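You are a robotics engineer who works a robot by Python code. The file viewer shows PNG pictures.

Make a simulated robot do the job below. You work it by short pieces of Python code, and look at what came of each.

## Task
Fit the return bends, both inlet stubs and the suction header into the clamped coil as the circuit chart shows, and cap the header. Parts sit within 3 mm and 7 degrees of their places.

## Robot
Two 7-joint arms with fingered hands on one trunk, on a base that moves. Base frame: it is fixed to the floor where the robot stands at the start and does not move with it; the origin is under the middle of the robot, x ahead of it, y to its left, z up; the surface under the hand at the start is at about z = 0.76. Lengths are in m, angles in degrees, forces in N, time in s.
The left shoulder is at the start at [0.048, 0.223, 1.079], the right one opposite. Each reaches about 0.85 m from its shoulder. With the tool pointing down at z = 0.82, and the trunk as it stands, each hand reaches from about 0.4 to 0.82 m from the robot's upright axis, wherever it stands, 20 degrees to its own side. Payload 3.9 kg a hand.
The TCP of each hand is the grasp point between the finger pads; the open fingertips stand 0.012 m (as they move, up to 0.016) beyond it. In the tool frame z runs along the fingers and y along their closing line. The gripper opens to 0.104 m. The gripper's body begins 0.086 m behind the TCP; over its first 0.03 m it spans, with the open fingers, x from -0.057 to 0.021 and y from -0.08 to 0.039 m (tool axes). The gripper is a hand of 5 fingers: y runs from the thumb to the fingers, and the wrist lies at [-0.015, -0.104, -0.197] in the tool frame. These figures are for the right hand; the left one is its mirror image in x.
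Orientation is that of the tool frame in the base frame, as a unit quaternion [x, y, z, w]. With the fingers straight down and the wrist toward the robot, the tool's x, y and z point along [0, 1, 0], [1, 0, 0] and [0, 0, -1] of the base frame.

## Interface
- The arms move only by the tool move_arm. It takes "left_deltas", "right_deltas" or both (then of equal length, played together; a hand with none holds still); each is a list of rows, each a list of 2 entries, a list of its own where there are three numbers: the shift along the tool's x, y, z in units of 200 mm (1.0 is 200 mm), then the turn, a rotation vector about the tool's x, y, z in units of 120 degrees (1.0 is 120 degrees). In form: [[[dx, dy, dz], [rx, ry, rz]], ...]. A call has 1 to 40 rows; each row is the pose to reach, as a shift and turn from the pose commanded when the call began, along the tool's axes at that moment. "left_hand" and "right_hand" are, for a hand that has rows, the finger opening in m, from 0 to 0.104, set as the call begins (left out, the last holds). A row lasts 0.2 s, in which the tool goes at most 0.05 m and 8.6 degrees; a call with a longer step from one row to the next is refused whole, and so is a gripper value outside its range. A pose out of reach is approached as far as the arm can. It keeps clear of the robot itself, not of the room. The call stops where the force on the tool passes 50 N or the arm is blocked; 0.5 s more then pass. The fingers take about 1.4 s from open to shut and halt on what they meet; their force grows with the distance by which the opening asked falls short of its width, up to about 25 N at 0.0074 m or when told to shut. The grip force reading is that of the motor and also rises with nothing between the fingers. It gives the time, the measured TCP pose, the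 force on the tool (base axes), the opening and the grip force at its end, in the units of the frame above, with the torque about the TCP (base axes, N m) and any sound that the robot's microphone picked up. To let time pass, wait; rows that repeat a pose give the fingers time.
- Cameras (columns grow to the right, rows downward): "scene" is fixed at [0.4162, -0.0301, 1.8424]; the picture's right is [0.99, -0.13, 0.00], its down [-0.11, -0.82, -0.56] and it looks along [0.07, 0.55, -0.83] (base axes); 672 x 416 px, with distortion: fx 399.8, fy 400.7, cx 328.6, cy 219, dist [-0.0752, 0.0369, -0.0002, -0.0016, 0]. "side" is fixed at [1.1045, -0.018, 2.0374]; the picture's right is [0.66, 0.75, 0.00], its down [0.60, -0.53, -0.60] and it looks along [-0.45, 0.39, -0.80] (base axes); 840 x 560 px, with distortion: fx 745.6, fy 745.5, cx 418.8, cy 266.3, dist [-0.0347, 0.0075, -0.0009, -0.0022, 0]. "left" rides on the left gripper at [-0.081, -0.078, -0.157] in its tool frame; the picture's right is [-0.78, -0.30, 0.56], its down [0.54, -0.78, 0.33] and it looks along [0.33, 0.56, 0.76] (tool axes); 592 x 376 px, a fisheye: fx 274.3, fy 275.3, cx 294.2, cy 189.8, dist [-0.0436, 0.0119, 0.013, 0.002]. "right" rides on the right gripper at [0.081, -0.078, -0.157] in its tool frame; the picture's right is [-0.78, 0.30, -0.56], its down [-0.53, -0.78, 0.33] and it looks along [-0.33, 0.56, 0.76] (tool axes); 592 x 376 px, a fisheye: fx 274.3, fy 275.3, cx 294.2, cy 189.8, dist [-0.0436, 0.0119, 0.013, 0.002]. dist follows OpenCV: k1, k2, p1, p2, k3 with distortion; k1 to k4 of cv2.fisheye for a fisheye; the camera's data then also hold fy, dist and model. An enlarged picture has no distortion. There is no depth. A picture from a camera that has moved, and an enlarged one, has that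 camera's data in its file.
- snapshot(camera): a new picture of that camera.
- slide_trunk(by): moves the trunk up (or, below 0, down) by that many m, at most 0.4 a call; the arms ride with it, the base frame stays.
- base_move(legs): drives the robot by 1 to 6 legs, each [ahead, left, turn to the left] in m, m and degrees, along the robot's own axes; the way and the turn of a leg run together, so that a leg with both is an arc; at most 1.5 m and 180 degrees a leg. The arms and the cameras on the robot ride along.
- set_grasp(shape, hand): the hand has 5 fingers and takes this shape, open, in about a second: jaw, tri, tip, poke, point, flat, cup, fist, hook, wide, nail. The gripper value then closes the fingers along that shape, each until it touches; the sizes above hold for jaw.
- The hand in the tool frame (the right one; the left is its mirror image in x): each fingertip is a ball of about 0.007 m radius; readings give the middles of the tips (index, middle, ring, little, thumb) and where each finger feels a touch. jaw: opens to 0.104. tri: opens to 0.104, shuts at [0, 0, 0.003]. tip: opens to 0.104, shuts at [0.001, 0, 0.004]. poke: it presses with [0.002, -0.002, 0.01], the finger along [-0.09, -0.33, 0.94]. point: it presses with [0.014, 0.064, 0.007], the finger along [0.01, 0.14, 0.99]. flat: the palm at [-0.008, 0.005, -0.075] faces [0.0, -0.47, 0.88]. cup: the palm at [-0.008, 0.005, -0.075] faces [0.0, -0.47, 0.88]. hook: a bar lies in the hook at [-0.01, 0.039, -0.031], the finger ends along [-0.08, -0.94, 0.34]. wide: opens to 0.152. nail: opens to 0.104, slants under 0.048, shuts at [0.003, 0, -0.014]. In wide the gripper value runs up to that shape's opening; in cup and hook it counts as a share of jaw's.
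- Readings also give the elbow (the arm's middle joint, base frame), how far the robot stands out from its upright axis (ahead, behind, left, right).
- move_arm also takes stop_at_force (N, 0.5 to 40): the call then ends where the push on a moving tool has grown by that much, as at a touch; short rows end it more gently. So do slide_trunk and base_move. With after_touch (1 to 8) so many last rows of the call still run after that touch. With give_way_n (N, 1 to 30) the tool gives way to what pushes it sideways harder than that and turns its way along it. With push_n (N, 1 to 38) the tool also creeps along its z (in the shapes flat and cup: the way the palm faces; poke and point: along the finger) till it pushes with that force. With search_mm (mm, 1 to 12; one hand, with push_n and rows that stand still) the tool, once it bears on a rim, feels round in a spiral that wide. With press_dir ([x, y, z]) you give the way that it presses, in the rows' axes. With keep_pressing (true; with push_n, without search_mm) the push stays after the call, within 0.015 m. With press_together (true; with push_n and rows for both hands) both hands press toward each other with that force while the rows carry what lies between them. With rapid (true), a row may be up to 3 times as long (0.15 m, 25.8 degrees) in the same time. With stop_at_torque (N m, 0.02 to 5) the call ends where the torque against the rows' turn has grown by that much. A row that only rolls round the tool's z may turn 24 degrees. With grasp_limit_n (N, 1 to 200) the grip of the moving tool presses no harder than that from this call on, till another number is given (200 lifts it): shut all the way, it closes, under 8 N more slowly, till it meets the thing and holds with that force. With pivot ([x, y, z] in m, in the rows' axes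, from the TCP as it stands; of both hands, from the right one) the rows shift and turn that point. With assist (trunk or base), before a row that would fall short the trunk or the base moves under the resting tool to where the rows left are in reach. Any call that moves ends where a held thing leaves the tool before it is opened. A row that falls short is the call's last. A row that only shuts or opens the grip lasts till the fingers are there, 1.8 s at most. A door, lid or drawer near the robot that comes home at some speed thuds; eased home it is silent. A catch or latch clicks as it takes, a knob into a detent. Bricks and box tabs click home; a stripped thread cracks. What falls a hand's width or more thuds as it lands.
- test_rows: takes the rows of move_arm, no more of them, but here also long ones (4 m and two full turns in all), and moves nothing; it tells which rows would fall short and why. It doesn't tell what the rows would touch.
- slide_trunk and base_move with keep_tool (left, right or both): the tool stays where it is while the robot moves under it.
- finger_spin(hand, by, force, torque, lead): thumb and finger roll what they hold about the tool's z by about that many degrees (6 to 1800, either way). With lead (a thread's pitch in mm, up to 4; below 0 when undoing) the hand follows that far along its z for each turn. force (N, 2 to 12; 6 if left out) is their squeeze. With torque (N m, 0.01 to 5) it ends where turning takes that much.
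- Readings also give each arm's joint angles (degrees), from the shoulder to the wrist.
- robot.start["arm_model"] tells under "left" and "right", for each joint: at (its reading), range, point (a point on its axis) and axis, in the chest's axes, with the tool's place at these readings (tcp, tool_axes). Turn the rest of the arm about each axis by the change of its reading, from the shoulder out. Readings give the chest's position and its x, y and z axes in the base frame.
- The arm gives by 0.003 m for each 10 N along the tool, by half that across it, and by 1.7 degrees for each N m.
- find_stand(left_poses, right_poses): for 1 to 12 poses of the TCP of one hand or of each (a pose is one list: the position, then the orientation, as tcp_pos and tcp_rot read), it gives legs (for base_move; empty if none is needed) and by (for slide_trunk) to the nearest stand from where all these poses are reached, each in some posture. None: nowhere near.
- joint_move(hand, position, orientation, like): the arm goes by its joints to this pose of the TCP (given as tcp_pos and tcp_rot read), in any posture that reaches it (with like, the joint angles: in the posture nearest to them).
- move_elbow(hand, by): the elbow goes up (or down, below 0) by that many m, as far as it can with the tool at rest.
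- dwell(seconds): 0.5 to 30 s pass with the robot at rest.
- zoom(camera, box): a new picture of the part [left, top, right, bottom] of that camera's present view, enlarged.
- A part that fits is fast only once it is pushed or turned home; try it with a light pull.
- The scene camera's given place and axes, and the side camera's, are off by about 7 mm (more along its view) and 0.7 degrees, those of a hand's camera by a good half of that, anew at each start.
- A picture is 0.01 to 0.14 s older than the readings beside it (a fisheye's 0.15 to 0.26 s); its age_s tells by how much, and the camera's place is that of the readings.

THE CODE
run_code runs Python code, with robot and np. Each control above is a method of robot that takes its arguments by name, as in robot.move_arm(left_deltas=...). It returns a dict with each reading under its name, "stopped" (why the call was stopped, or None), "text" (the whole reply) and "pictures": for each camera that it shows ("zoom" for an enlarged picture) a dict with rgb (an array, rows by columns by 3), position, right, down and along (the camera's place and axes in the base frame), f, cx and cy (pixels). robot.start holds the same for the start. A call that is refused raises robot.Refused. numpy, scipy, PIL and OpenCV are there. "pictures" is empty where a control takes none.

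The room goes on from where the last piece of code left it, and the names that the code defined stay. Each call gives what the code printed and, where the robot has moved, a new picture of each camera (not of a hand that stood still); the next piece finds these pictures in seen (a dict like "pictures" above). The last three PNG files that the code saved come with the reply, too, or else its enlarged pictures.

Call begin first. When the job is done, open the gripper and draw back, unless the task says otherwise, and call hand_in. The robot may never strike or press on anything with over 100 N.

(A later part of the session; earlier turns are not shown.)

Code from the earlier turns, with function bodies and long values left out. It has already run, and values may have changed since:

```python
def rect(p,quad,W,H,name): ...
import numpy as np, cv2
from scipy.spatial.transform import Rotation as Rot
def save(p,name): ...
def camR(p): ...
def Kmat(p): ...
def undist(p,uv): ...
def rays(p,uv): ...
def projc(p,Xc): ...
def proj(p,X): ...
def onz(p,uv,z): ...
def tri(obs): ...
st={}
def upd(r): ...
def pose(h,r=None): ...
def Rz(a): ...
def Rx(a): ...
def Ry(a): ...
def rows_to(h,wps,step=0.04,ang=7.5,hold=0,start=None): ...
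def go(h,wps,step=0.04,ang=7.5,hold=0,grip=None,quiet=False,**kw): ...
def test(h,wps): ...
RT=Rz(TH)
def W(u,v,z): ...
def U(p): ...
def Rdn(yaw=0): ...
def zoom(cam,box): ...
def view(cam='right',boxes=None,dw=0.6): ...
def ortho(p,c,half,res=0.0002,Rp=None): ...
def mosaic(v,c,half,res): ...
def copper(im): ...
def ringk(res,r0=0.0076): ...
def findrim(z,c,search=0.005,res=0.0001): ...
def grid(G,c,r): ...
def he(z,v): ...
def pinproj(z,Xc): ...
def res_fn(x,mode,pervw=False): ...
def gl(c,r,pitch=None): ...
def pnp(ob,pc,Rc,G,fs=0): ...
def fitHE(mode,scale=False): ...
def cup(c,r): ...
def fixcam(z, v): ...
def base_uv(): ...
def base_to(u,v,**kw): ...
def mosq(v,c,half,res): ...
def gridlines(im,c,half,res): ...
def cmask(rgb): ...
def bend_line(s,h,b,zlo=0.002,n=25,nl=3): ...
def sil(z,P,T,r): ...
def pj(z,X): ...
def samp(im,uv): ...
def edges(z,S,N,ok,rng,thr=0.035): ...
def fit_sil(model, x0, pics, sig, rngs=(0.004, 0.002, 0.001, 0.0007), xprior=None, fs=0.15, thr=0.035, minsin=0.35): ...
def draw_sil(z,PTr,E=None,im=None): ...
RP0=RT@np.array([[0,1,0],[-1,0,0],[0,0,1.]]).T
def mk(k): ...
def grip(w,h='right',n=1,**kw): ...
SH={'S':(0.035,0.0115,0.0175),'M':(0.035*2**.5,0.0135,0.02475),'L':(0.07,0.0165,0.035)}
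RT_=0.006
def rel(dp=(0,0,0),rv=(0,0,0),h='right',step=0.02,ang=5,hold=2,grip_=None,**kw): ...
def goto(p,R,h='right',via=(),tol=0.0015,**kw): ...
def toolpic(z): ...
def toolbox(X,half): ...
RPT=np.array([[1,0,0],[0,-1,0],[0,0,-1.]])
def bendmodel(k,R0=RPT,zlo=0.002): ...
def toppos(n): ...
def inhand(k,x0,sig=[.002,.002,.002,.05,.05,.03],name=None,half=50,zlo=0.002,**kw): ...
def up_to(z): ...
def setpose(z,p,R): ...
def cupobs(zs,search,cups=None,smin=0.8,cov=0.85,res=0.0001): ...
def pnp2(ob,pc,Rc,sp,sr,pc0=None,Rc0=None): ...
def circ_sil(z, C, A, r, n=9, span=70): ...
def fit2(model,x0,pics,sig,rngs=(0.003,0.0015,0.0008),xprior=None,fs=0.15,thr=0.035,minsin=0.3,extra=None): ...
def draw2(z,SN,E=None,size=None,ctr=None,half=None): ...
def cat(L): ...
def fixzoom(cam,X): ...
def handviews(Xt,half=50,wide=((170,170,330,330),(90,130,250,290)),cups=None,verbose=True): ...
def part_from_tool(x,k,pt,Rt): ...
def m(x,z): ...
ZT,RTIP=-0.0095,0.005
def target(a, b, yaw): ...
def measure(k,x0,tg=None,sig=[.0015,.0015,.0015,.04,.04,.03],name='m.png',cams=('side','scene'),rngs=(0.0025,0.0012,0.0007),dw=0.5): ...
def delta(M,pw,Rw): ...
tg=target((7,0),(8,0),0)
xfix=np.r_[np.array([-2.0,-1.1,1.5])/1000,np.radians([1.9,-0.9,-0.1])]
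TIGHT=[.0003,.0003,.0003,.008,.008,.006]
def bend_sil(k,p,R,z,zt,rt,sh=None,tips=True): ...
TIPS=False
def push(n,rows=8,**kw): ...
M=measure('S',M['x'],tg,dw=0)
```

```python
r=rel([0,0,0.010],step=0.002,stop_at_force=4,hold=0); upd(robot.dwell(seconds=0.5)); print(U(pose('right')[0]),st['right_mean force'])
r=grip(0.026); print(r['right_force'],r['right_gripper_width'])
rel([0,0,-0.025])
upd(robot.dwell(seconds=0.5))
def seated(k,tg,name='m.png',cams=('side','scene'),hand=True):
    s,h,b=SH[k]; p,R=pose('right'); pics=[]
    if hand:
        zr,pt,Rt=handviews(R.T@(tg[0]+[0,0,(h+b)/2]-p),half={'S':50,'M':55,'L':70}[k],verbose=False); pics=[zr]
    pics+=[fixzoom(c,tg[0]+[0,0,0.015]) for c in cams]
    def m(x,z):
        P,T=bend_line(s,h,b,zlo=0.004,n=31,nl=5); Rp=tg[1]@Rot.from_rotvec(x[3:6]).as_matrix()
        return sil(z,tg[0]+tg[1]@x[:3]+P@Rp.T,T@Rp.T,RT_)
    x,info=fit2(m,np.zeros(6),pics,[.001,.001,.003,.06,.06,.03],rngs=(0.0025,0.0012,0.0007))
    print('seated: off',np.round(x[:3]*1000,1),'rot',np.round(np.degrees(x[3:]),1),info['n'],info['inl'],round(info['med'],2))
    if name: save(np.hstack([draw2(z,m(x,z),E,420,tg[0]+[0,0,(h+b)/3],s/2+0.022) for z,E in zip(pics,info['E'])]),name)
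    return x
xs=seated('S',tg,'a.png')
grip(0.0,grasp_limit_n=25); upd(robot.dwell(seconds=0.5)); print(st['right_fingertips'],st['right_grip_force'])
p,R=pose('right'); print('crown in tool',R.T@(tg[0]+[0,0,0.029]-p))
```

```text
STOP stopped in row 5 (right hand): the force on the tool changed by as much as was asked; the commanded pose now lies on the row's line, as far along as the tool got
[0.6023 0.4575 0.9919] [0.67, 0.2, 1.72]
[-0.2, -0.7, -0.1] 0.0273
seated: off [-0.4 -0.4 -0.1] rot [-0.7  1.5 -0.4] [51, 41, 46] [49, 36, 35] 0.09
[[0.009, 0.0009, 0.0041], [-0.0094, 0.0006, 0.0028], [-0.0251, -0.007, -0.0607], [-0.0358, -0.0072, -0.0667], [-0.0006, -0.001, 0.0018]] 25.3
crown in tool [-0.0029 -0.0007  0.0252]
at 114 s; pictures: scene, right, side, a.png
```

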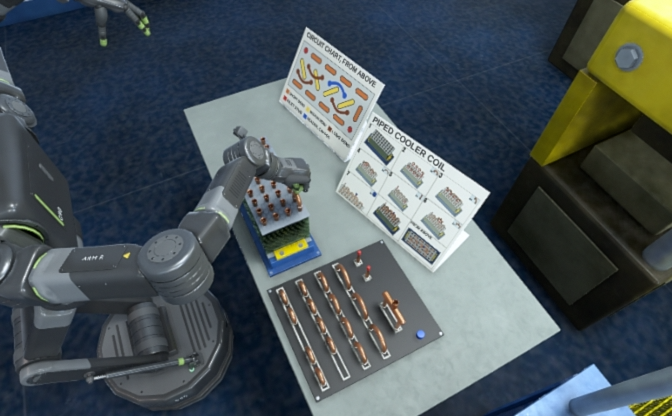

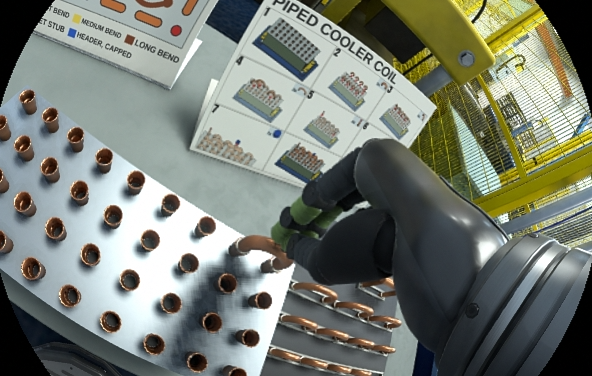

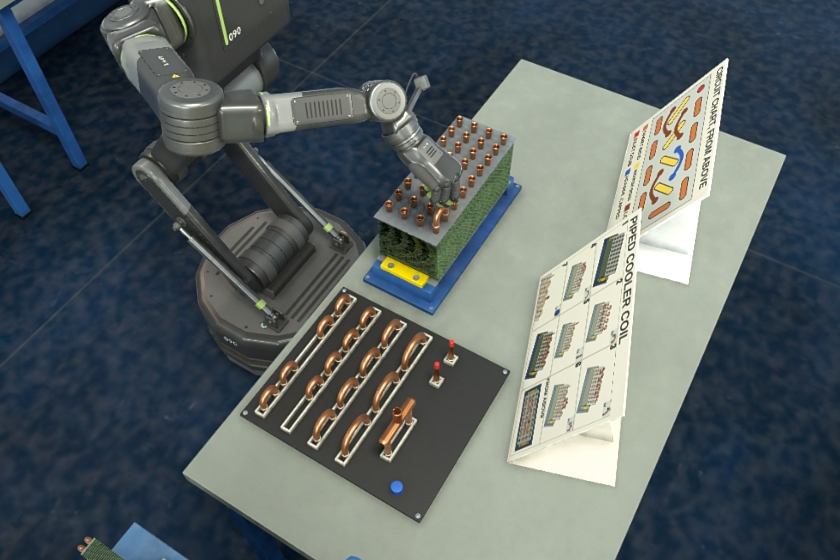

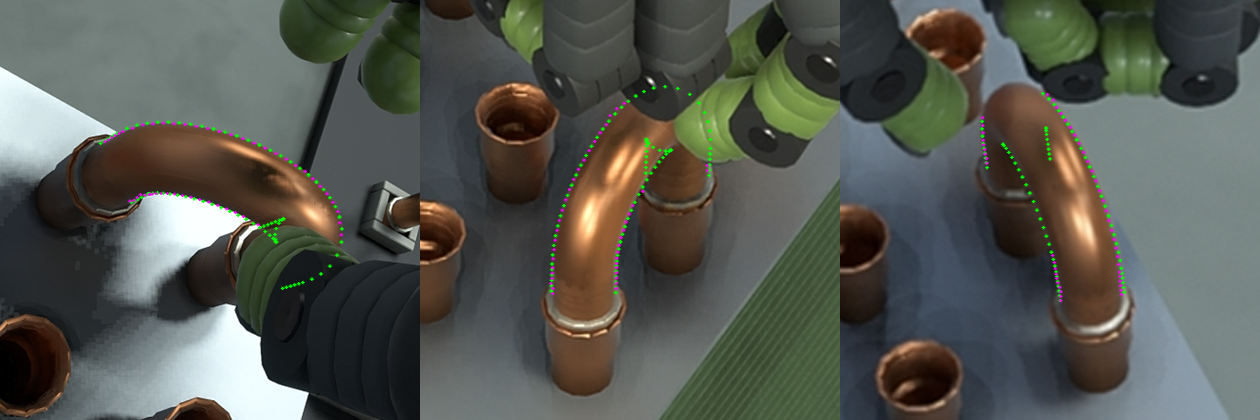

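```python
rel([-0.002,-0.0005,0.006])
r=rel([0,0,0.012],step=0.002,stop_at_force=3,hold=0); print(U(pose('right')[0]))
r=push(15,rows=10); print(U(pose('right')[0]),st['right_fingertips'])
xs=seated('S',tg,None,hand=False)
r=push(25,rows=12); print(U(pose('right')[0]),st['right_fingertips'])
xs=seated('S',tg,'a.png')
rel([0,0,-0.04]); upd(robot.dwell(seconds=0.5))
xs=seated('S',tg,'b.png')
```

```text
STOP stopped in row 5 (right hand): the force on the tool changed by as much as was asked; the commanded pose now lies on the row's line, as far along as the tool got
[0.6015 0.4558 1.006 ]
push 15 moved [-0.7  1.6  0.1] F [-2.7, -0.5, 15.7] [-1.65, -1.87, 13.27] w 0.0 None ["right joints allow a turn about the tool's z of: [100.0, -30.0]"]
[0.6008 0.4574 1.0061] [[0.0109, 0.0044, 0.0052], [-0.0102, -0.0013, 0.0023], [-0.0254, -0.0058, -0.0611], [-0.0364, -0.007, -0.0677], [0.0009, 0.0024, 0.0007]]
seated: off [-0.3 -0.8 -0.3] rot [ 1.8  1.5 -0.2] [36, 38] [29, 28] 0.09
push 25 moved [-0.2  0.7 -1. ] F [-3.0, 0.5, 23.9] [-3.51, -1.16, 23.65] w 0.0 None ["right joints allow a turn about the tool's z of: [100.0, -30.0]"]
[0.6006 0.4581 1.0051] [[0.0101, 0.0039, 0.0044], [-0.0089, -0.0049, -0.0012], [-0.0256, -0.0044, -0.0619], [-0.0375, -0.0073, -0.0678], [0.001, 0.0035, -0.0009]]
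seated: off [ 0.  -0.6  0.8] rot [7.4 1.4 0.4] [47, 39, 36] [42, 38, 28] 0.1
seated: off [0.1 0.  0.1] rot [ 0.1 -0.5 -0. ] [63, 55, 43] [56, 53, 26] 0.1
at 124 s; pictures: scene, right, side, a.png, b.png
```

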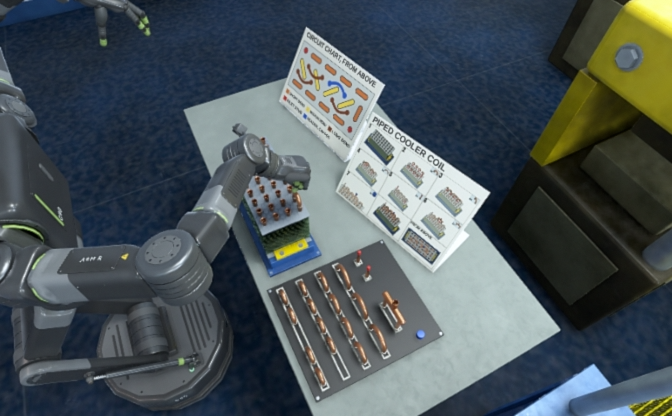

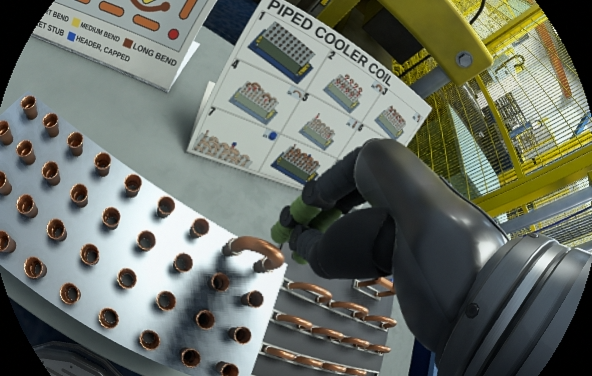

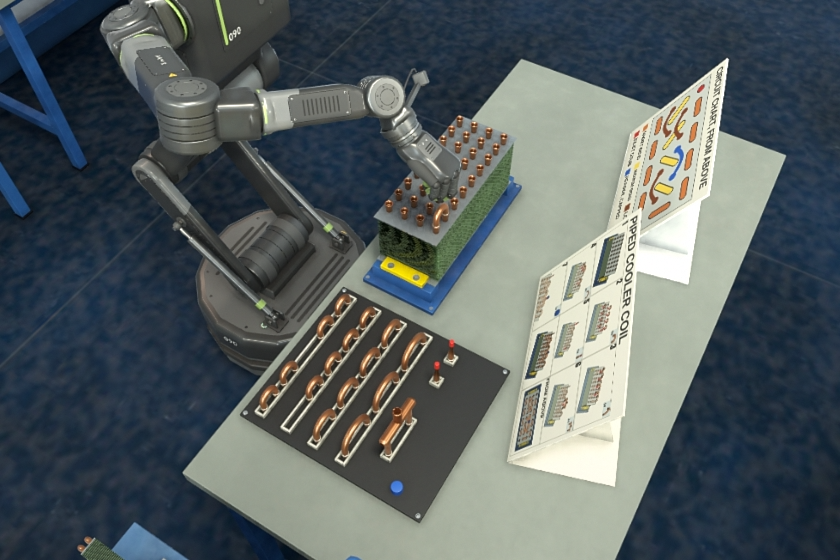

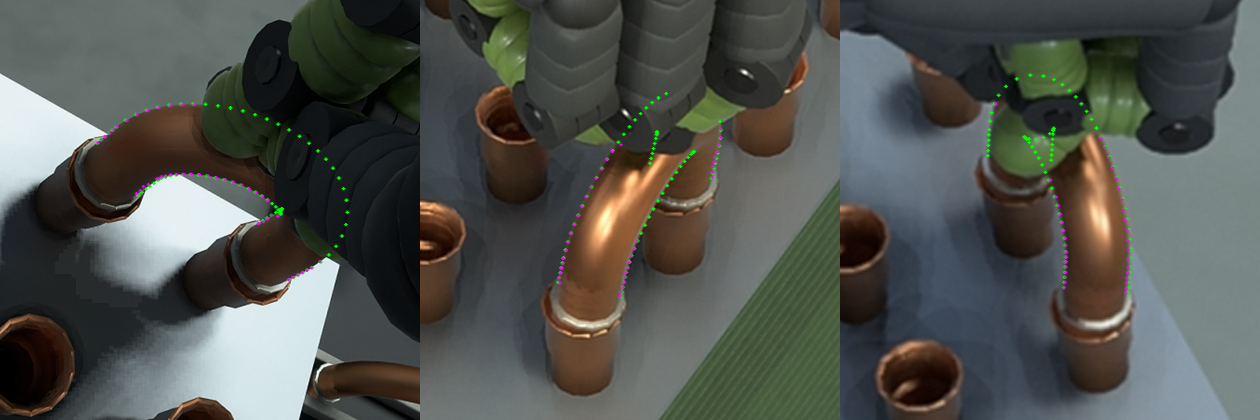

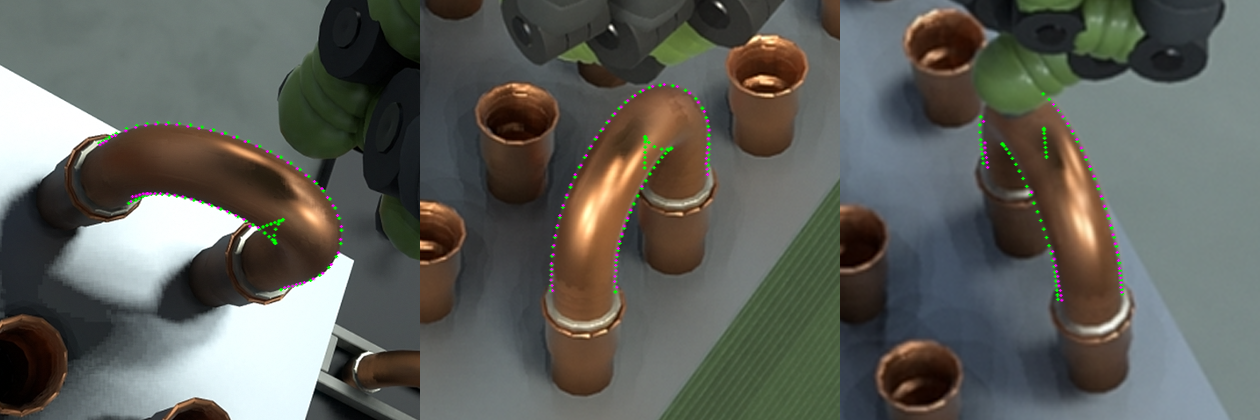

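```python
occupied={(7,0),(8,0)}; placed={'S2':tg}
ZTRAVEL=1.10
def freecups(): return [(c,r) for c in range(9) for r in range(4) if (c,r) not in occupied]
_hv=handviews
def handviews(Xt,half=50,wide=((170,170,330,330),(90,130,250,290),(150,215,310,375)),cups=None,verbose=False):
    return _hv(Xt,half,wide,freecups() if cups is None else cups,verbose)
def to_tray(u,v,bu=0.0):
    p,R=pose('right'); pu=U(p); (b0,b1),h=base_uv()
    if pu[1]>0.36:
        goto(W(0.55+b0,b1-0.14,ZTRAVEL),Rdn(0),via=[(W(pu[0],pu[1],max(pu[2],ZTRAVEL)),R)],tol=0.01)
    base_to(bu,v+0.14)
def pick(n,force=15):
    k=n[0]; P=toppos(n); pu=U(P)
    to_tray(pu[0],pu[1])
    grip(0.03)
    goto(P+[0,0,0.03],Rdn(0),via=[(P+[0,0,0.14],Rdn(0))],tol=0.003)
    upd(robot.dwell(seconds=0.5))
    p,R=pose('right'); x0=np.r_[R.T@(P-p),Rot.from_matrix(R.T@RP0@RPT.T).as_rotvec()]
    half={'S':50,'M':55,'L':70}[k]
    x,info,z,im=inhand(k,x0,sig=[.003,.003,.001,.03,.005,.02],half=half)
    assert info['inl']>20 and np.linalg.norm(x[:3]-x0[:3])<0.005
    r=rel(x[:3]-[0,0,0.0025],stop_at_force=5); assert not r['stopped']
    x=np.r_[0,0,0.0025,x[3:]]
    for i in range(3):
        upd(robot.dwell(seconds=0.5))
        p,R=pose('right')
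        x,info,z,im=inhand(k,x,sig=[.002,.002,.001,.02,.005,.02],half=half)
        d=x[:3]-[0,-0.0005,0.0025]
        if abs(d[0])<0.0012 and abs(d[1])<0.0008 and abs(d[2])<0.0012: break
        if i<2: rel(d); x[:3]-=d
    grip(0.0,grasp_limit_n=force); upd(robot.dwell(seconds=0.5))
    print('grip',st['right_gripper_width'],st['right_grip_force'],[t is not None for t in st['right_touch']],st['right_mean force'])
    assert 0.006<st['right_gripper_width']<0.014
    rel([0,0,-0.015],step=0.005); rel([0,0,-0.05]); upd(robot.dwell(seconds=0.5))
    x,info,z,im=inhand(k,x,sig=[.001,.001,.001,.04,.04,.03],half=half,name='pick.png')
    assert info['inl']>15
    return x
def carry(tg,yaw,bu=0.0,dv=0.14,hover=0.07):
    p,R=pose('right'); pu=U(p)
    (b0,b1),h=base_uv()
    goto(W(0.55+b0,b1-0.14,ZTRAVEL),Rdn(0),via=[(W(pu[0],pu[1],max(pu[2],0.95)),R)],tol=0.01)
    base_to(bu,U(tg[0])[1]+dv)
    wps=[(np.r_[tg[0][:2],ZTRAVEL],Rdn(yaw)),(tg[0]+[0,0,hover],Rdn(yaw))]
    s=test('right',wps+[(tg[0]+[0,0,0.02],Rdn(yaw))]); assert s.startswith('every'),s
    goto(*wps[1],via=wps[:1],tol=0.003)
def place(k,xh,tg,openw=0.026):
    global TIPS
    TIPS=True
    M=measure(k,xh,tg,name='hover.png'); 
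    assert sum(M['info']['inl'])>50 and M['info']['med']<0.2
    xf=M['x'].copy(); TIPS=False
    dp,rv=delta(M,tg[0]+[0,0,-ZT+0.005],tg[1]); r=rel(dp,rv,step=0.01,stop_at_force=4); assert not r['stopped']
    for i in range(4):
        M=measure(k,xf,tg,sig=TIGHT,name=None)
        dp,rv=delta(M,tg[0]+[0,0,-ZT+0.003],tg[1])
        e=tg[1].T@(M['pp']+M['Rp'][:,2]*ZT-tg[0])
        if np.hypot(e[0],e[1])<0.0007 and np.abs(rv).max()<0.9: break
        rel(dp,rv)
    else: raise RuntimeError('no alignment')
    r=rel([0,0,e[2]+0.0095+0.005],step=0.002,stop_at_force=4,hold=0) if True else None
    M=measure(k,xf,tg,name='in.png'); print('F',st['right_mean force'])
    dz=(M['pp']-tg[0])[2]
    if dz>0.0012:
        push(6,rows=6); M=measure(k,M['x'],tg,name='in.png'); dz=(M['pp']-tg[0])[2]
    assert dz<0.0015,'not home'
    grip(openw); rel([0,0,-0.03],step=0.01); upd(robot.dwell(seconds=0.5))
    return seated(k,tg,'seat.png')
xh=pick('S0')
```

```text
base (array([-0.0036,  0.4236]), 17.9) None
in hand [ 0.52 -1.63 30.05] [-0.29 -0.   -0.05] n 46 inl 45 med 0.05 sd [0.43 0.29 0.7 ] [0.6  0.28 0.32]
in hand [0.39 0.49 2.49] [-0.35 -0.   -0.1 ] n 1 inl 1 med 0.01 sd [1.6 1.3 1. ] [1.13 0.29 1.14]
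in hand [1.43 1.18 2.57] [-0.44  0.01 -0.27] n 3 inl 2 med 0.036 sd [1.36 1.27 0.96] [1.07 0.29 1.14]
in hand [ 0.06 -0.04  2.41] [-0.6   0.01 -0.31] n 2 inl 1 med 0.237 sd [1.48 1.38 0.99] [1.13 0.29 1.14]
grip 0.0 14.6 [True, True, False, False, True] [1.19, 0.2, 0.28]
Traceback (most recent call last):
  File "code36", line 69, in <module>
    xh=pick('S0')
  File "code36", line 34, in pick
    assert 0.006<st['right_gripper_width']<0.014
           ^^^^^^^^^^^^^^^^^^^^^^^^^^^^^^^^^^^^^
AssertionError
at 146 s; pictures: scene, right, left, side, 304_zoom.png, 307_zoom.png, 310_zoom.png
```

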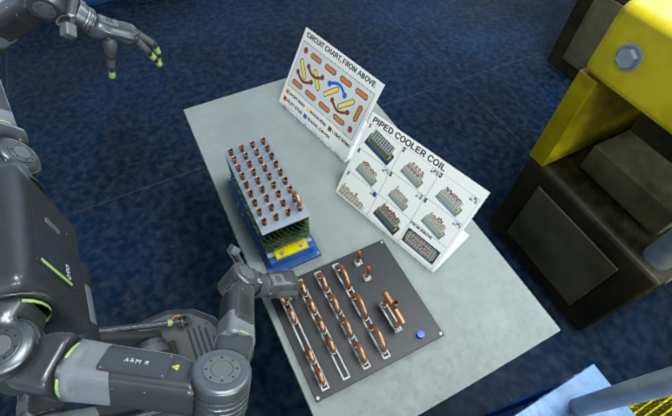

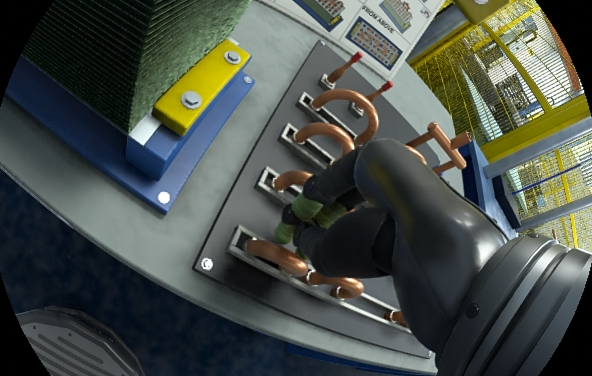

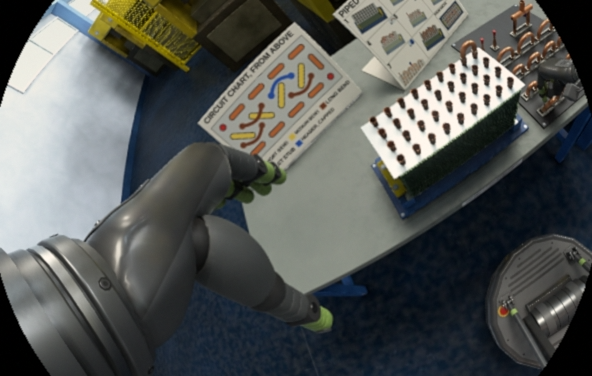

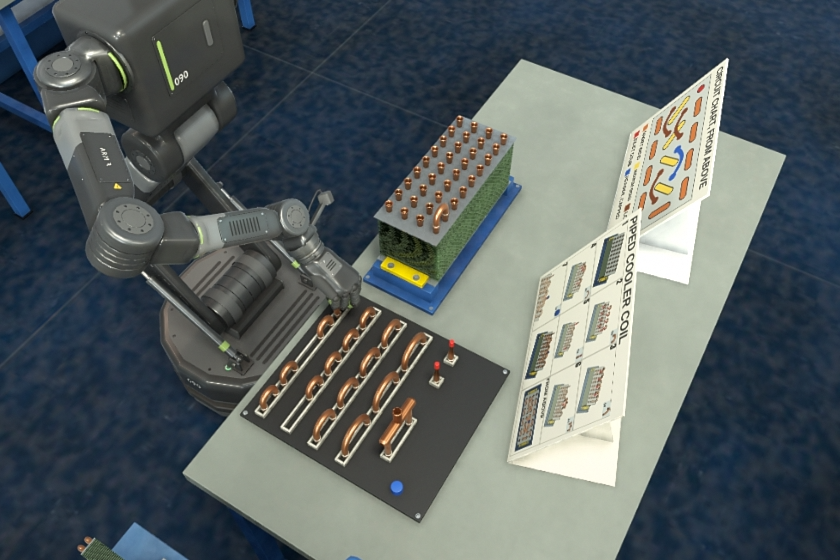

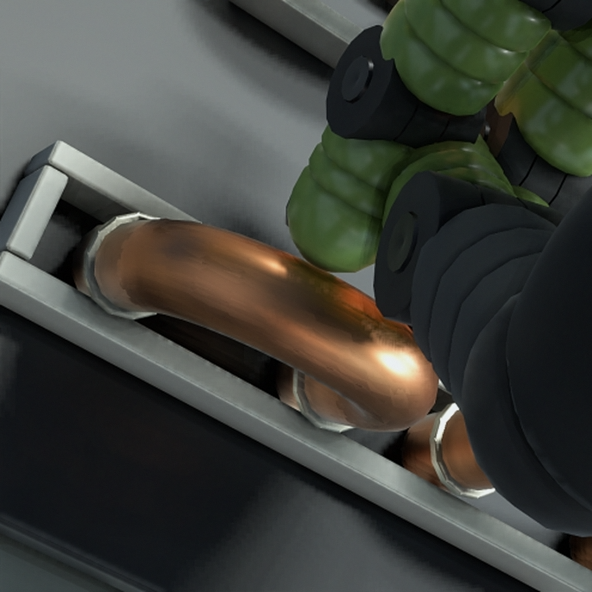

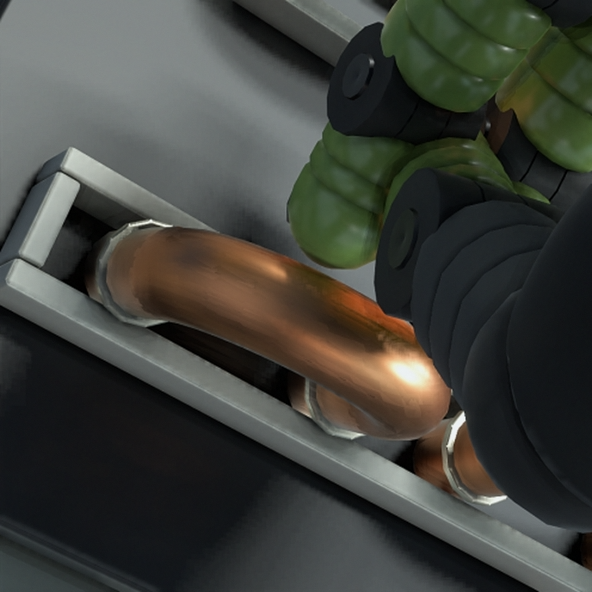

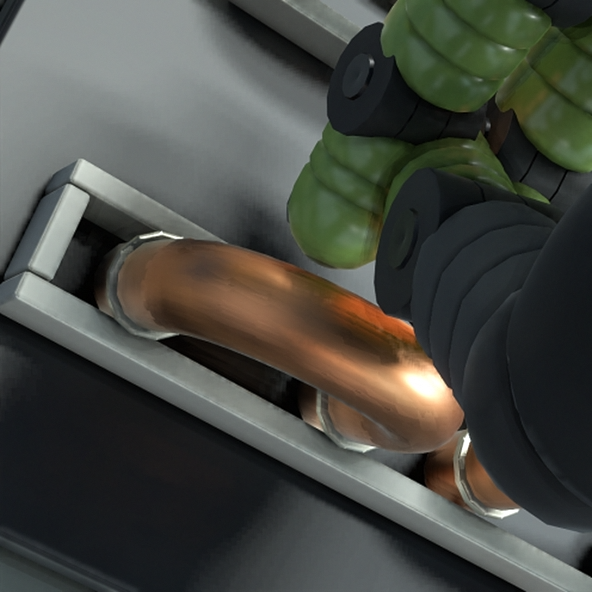

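```python
print(st['right_fingertips'],st['right_touch'],U(pose('right')[0]))
r=rel([0,0,-0.02],step=0.004); r=rel([0,0,-0.03]); upd(robot.dwell(seconds=0.5)); print(st['right_fingertips'],st['right_mean force'])
save(zoom('right',[210,170,350,310]),'a.png')
r=grip(0.03); print([l for l in r['text'].split('\n') if not l.startswith('left')])
upd(robot.dwell(seconds=1)); print(st['right_fingertips'],st['right_gripper_width'],st['right_grip_force'])
save(zoom('right',[210,170,350,310]),'b.png')
```

```text
[[0.0076, 0.0005, 0.0014], [-0.01, -0.0026, -0.0044], [-0.024, -0.0072, -0.0615], [-0.0361, -0.0085, -0.066], [0.0008, 0.0109, -0.0045]] [[0.0083, 0.0056, 0.0043], [-0.0087, 0.0053, 0.0027], None, None, [0.0006, -0.0074, 0.0016]] [0.4802 0.2916 0.8083]
[[0.008, 0.0007, 0.001], [-0.01, -0.0034, -0.004], [-0.0245, -0.0045, -0.0655], [-0.0368, -0.0069, -0.0709], [0.0008, 0.0109, -0.0045]] [-0.04, 0.0, 0.23]
['time_s: 151.2', 'right_tcp_pos: [0.3658, 0.4276, 0.8575]', 'right_tcp_rot: [0.588, 0.809, 0.0, 0.001]', 'right_force: [-0.4, 0.2, -0.1]', 'right_mean force: [0.04, -0.13, 0.19]', 'right_torque: [-0.02, -0.02, 0.02]', 'right_gripper_width: 0.0289', 'right_grip_force: 0.0', 'right_shape: tri', 'right_fingertips: [[0.0095, 0.0215, 0.0042], [-0.0095, 0.0223, 0.0043], [-0.0242, -0.007, -0.0554], [-0.0363, -0.0086, -0.0623], [-0.0003, -0.0224, 0.0025]]', 'right_joint angles: [88.3, 36.9, -115.8, 108.7, -143.2, 61.2, -85.6]', 'right_elbow: [0.2659, 0.1082, 1.1849]', "right joints allow a turn about the tool's z of: [300.0, -50.0]", 'trunk travel left (down, up): [-0.324, 0.067]', 'robot x, y, heading: [-0.1343, 0.402, 17.9]', 'stands out: [0.542, 0.353, 0.614, 0.478]', 'chest position: [-0.1557, 0.3981, 1.2086]', 'chest axes: [[0.9514, 0.3074, -0.0184], [-0.3074, 0.9516, -0.0012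], [0.0172, 0.0068, 0.9998]]']
[[0.0095, 0.0215, 0.0042], [-0.0095, 0.0223, 0.0043], [-0.0242, -0.007, -0.0554], [-0.0363, -0.0086, -0.0623], [-0.0003, -0.0224, 0.0025]] 0.0289 0.0
at 152 s; pictures: scene, right, side, a.png, b.png
```

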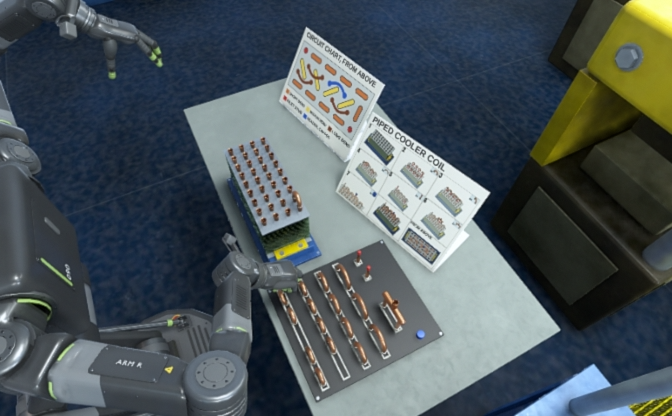

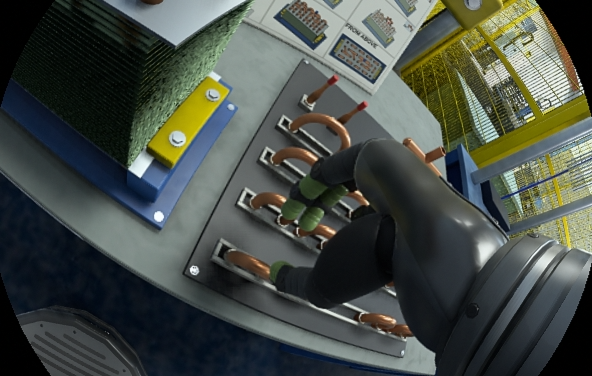

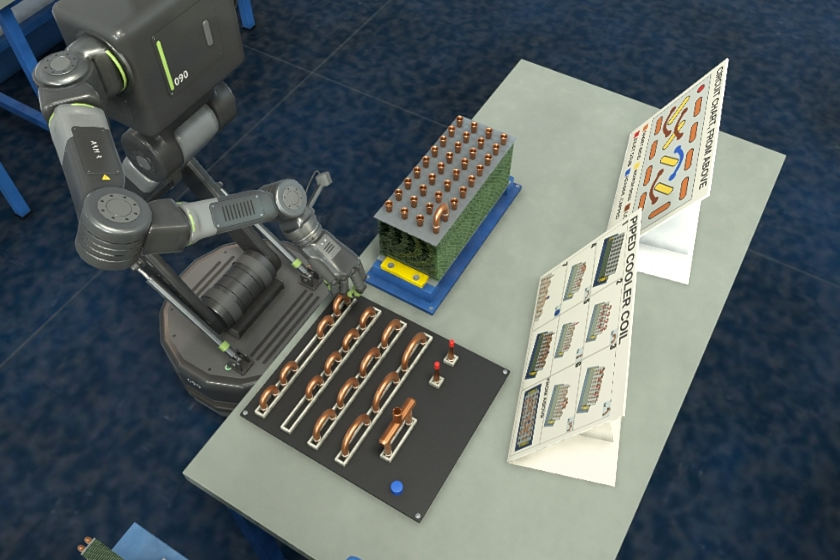

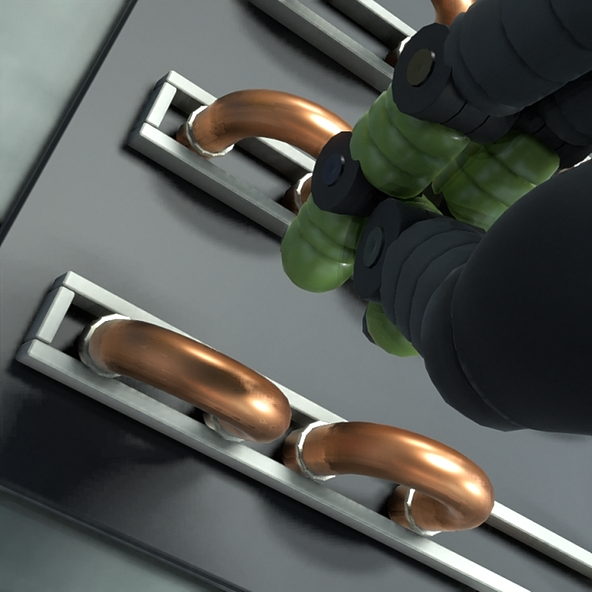

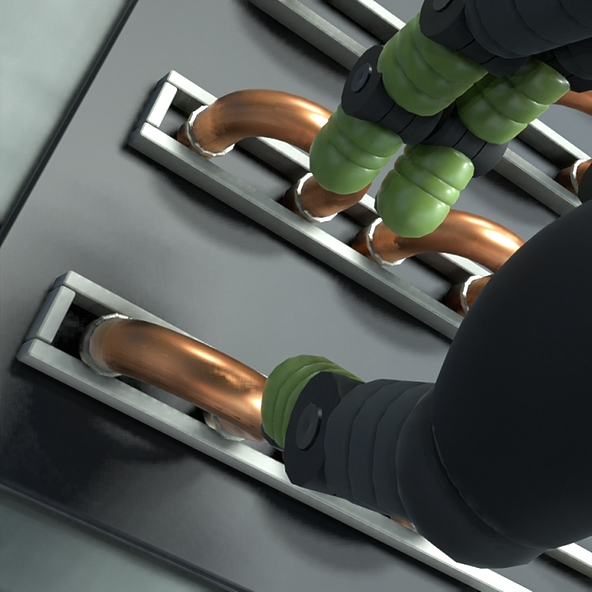

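```python
import glob
print(sorted(glob.glob('*_zoom.png'),key=lambda s:int(s.split('_')[0]))[-8:])
P=toppos('S0')
r=grip(0.04); print(st['right_gripper_width'])
goto(P+[0,0,0.03],Rdn(0),tol=0.002); upd(robot.dwell(seconds=0.5))
p,R=pose('right'); Pt=R.T@(P-p); print(Pt)
for lean in(15,):
    Rl=Rot.from_rotvec([np.radians(lean),0,0]).as_matrix()
    x0=np.r_[Pt+[0,0,0.032]-Rl@[0,0,0.032],np.radians(lean),0,0]
    for sg in(1,-1):
        Rl=Rot.from_rotvec([np.radians(sg*lean),0,0]).as_matrix(); x0=np.r_[Pt+[0,0,0.032]-Rl@[0,0,0.032],np.radians(sg*lean),0,0]
        if x0[1]<Pt[1]: break
    x,info,z,im=inhand('S',x0,sig=[.003,.004,.0015,.15,.005,.02],name='a.png')
print(x0)
```

```text
[]
0.038
[-0.0009  0.0022  0.0312]
in hand [ 0.02 -3.77 32.84] [-10.73   0.    -0.  ] n 32 inl 30 med 0.03 sd [0.88 0.44 1.06] [0.81 0.29 0.44]
[-0.0009 -0.0061  0.0323 -0.2618  0.      0.    ]
at 155 s; pictures: scene, right, side, a.png
```

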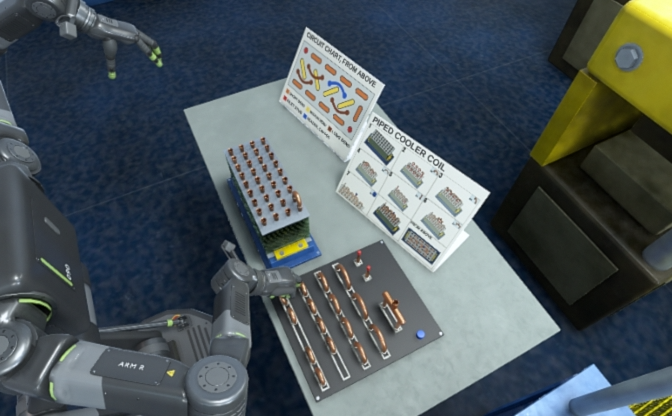

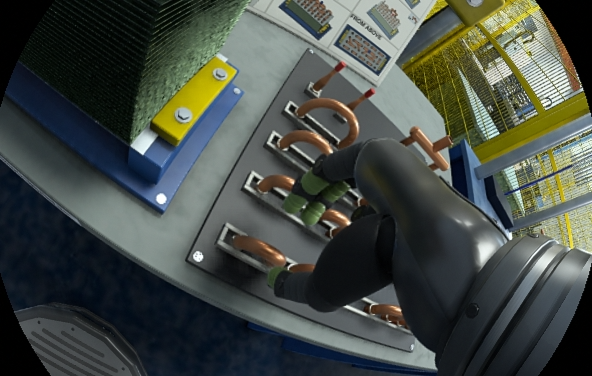

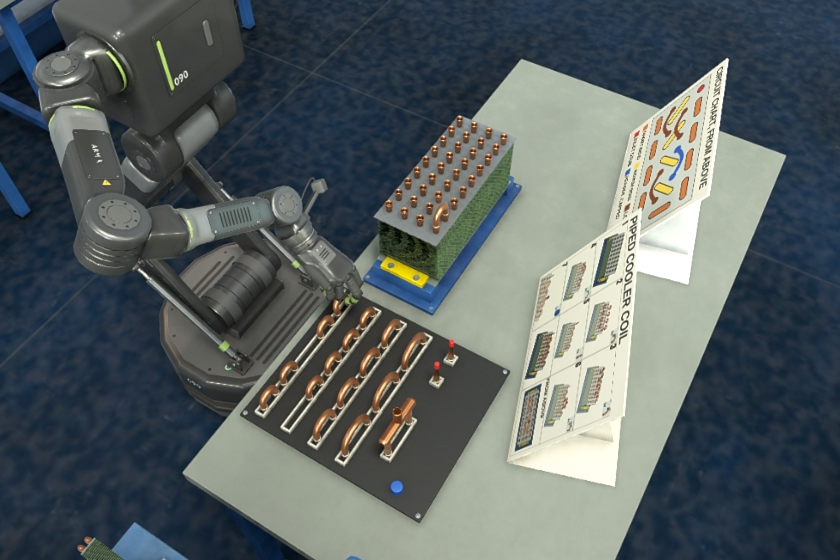

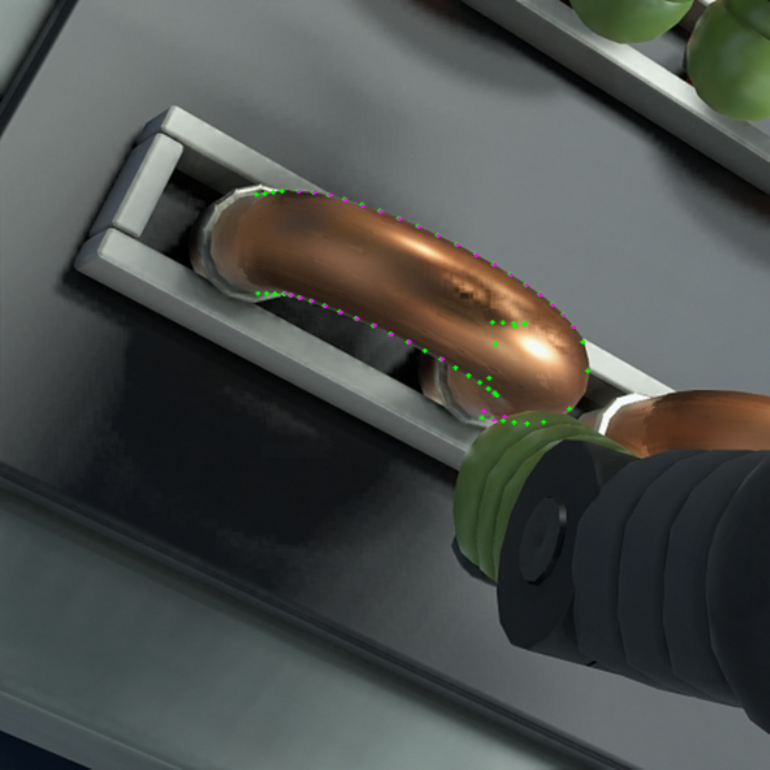

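View /workdir/runs/start0/301_zoom.png

```text
The path /workdir/runs/start0/301_zoom.png does not exist. Please provide a valid path.
```

```python
r=rel([0.0,0.002,0.029],stop_at_force=4); print(r['stopped'],U(pose('right')[0]),U(P))
for w in(0.026,0.019,0.015):
    grip(w); upd(robot.dwell(seconds=0.5)); print(st['right_gripper_width'],st['right_touch'],st['right_mean force'])
x,info,z,im=inhand('S',[0,-0.001,0.0025,-0.04,0,0],sig=[.002,.003,.001,.1,.005,.02],name='a.png')
```

```text
None [0.4722 0.2879 0.8094] [0.4737 0.288  0.808 ]
0.0265 [[0.0083, 0.0056, 0.0043], [-0.0087, 0.0053, 0.0027], None, None, [0.0006, -0.0074, 0.0016]] [-0.04, -0.01, -0.07]
0.018 [[0.0083, 0.0056, 0.0043], [-0.0087, 0.0053, 0.0027], None, None, [0.0006, -0.0074, 0.0016]] [-0.19, 0.23, -0.1]
0.0137 [[0.008, 0.0079, 0.0039], [-0.0074, 0.0083, 0.0032], None, None, [-0.0005, -0.004, 0.0016]] [-0.31, 0.07, -0.03]
in hand [-0.04  0.52  2.49] [0.   0.01 0.3 ] n 41 inl 40 med 0.054 sd [0.49 0.37 0.73] [0.7  0.28 0.48]
at 162 s; pictures: scene, right, side, a.png
```

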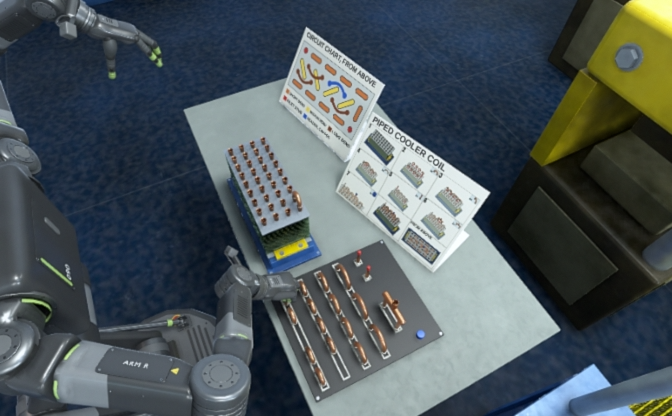

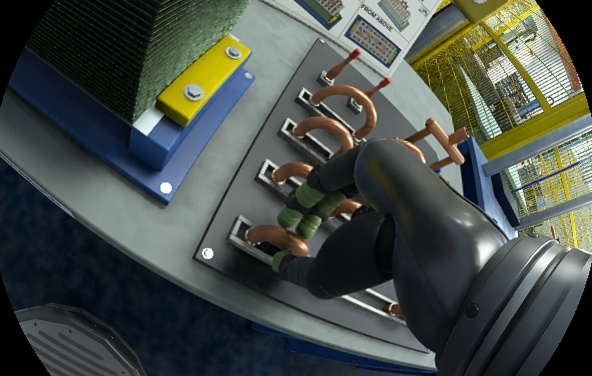

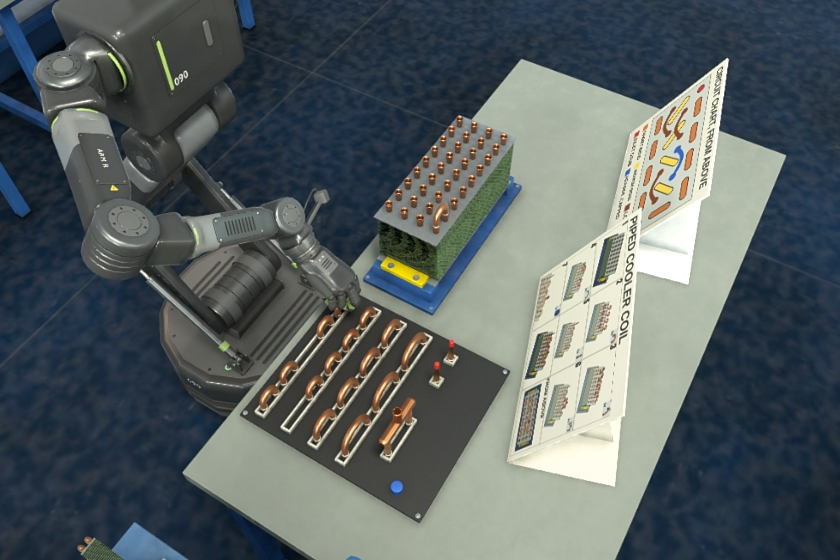

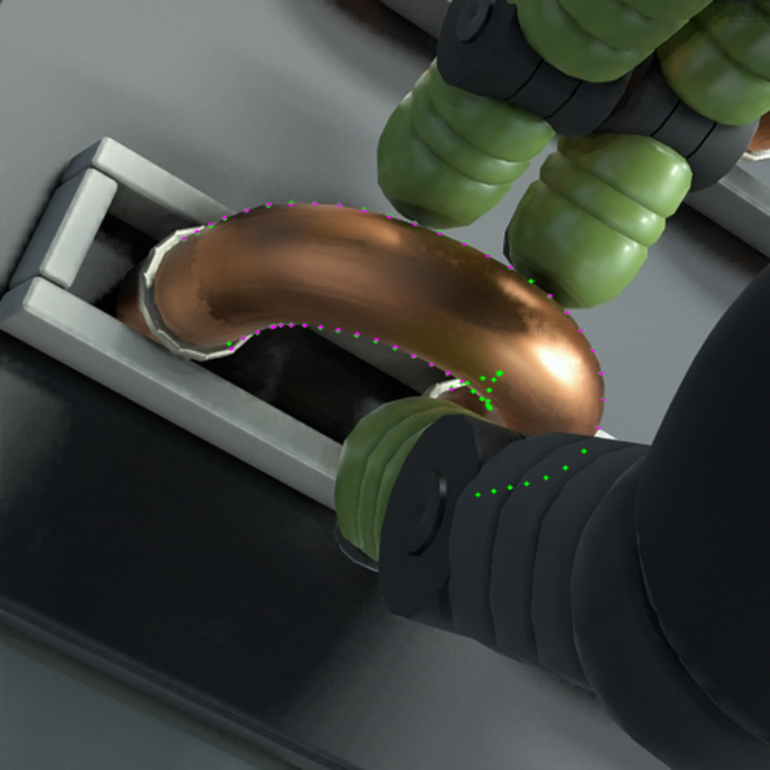

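```python
def upd(r):
    for k in('left_touch','right_touch'): st[k]=[None]*5
    for k,v in r.items():
        if k not in('pictures','text'): st[k]=v
    for l in r['text'].split('\n'):
        if any(w in l.lower() for w in('sound','heard','click','thud','crack')): print('SOUND:',l)
    return r
def openw(w):
    for i in range(3):
        grip(w); upd(robot.dwell(seconds=0.5))
        if abs(st['right_gripper_width']-w)<0.004: return
    raise RuntimeError('fingers did not open '+str(st['right_gripper_width']))
HALF={'S':50,'M':55,'L':70}
def finish_pick(k,x,force=15):
    grip(0.0,grasp_limit_n=force); upd(robot.dwell(seconds=0.5))
    print('grip',st['right_gripper_width'],st['right_grip_force'],[t is not None for t in st['right_touch']],st['right_mean force'])
    assert 0.006<st['right_gripper_width']<0.014
    rel([0,0,-0.015],step=0.005); rel([0,0,-0.05]); upd(robot.dwell(seconds=0.5))
    x,info,z,im=inhand(k,x,sig=[.001,.001,.001,.04,.04,.03],half=HALF[k],name='pick.png')
    assert info['inl']>15
    return x
def pick(n,force=15):
    k=n[0]; P=toppos(n); pu=U(P); half=HALF[k]
    to_tray(pu[0],pu[1])
    openw(0.03)
    goto(P+[0,0,0.03],Rdn(0),via=[(P+[0,0,0.14],Rdn(0))],tol=0.003)
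    upd(robot.dwell(seconds=0.5)); assert st['right_gripper_width']>0.026
    p,R=pose('right'); x0=np.r_[R.T@(P-p),Rot.from_matrix(R.T@RP0@RPT.T).as_rotvec()]
    x,info,z,im=inhand(k,x0,sig=[.003,.003,.001,.03,.005,.02],half=half)
    assert info['inl']>20 and np.linalg.norm(x[:3]-x0[:3])<0.005
    r=rel(x[:3]-[0,0,0.0025],stop_at_force=4); assert not r['stopped']
    x=np.r_[0,0,0.0025,x[3:]]
    for i in range(3):
        upd(robot.dwell(seconds=0.5))
        x,info,z,im=inhand(k,x,sig=[.002,.002,.001,.02,.005,.02],half=half)
        assert info['inl']>20
        d=x[:3]-[0,-0.0003,0.0025]
        if abs(d[0])<0.0012 and abs(d[1])<0.0008 and abs(d[2])<0.0012: break
        if i<2: rel(d); x[:3]-=d
    return finish_pick(k,x,force)
xh=finish_pick('S',x)
tg=target((5,0),(6,0),0)
carry(tg,0)
TIPS=True
M=measure('S',xh,tg,name='hover.png')
```

```text
grip 0.0075 15.0 [True, True, False, False, True] [0.81, 0.32, 0.15]
in hand [-0.71 -0.3   2.54] [ 1.14 -1.19  0.15] n 28 inl 26 med 0.037 sd [0.59 0.39 0.73] [1.11 1.33 0.9 ]
base (array([0.003 , 0.6647]), 18.0) None
in tool [-0.1 -1.1  1. ] [ 1.4 -0.9 -0.9] n [43, 31, 37] inl [38, 28, 25] med 0.11 | tips [-1.6  5.3 30.8] [-1.6  4.7 31.3] rot [1.7 0.8 0.9]
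at 173 s; pictures: scene, right, left, side, pick.png, hover.png
```

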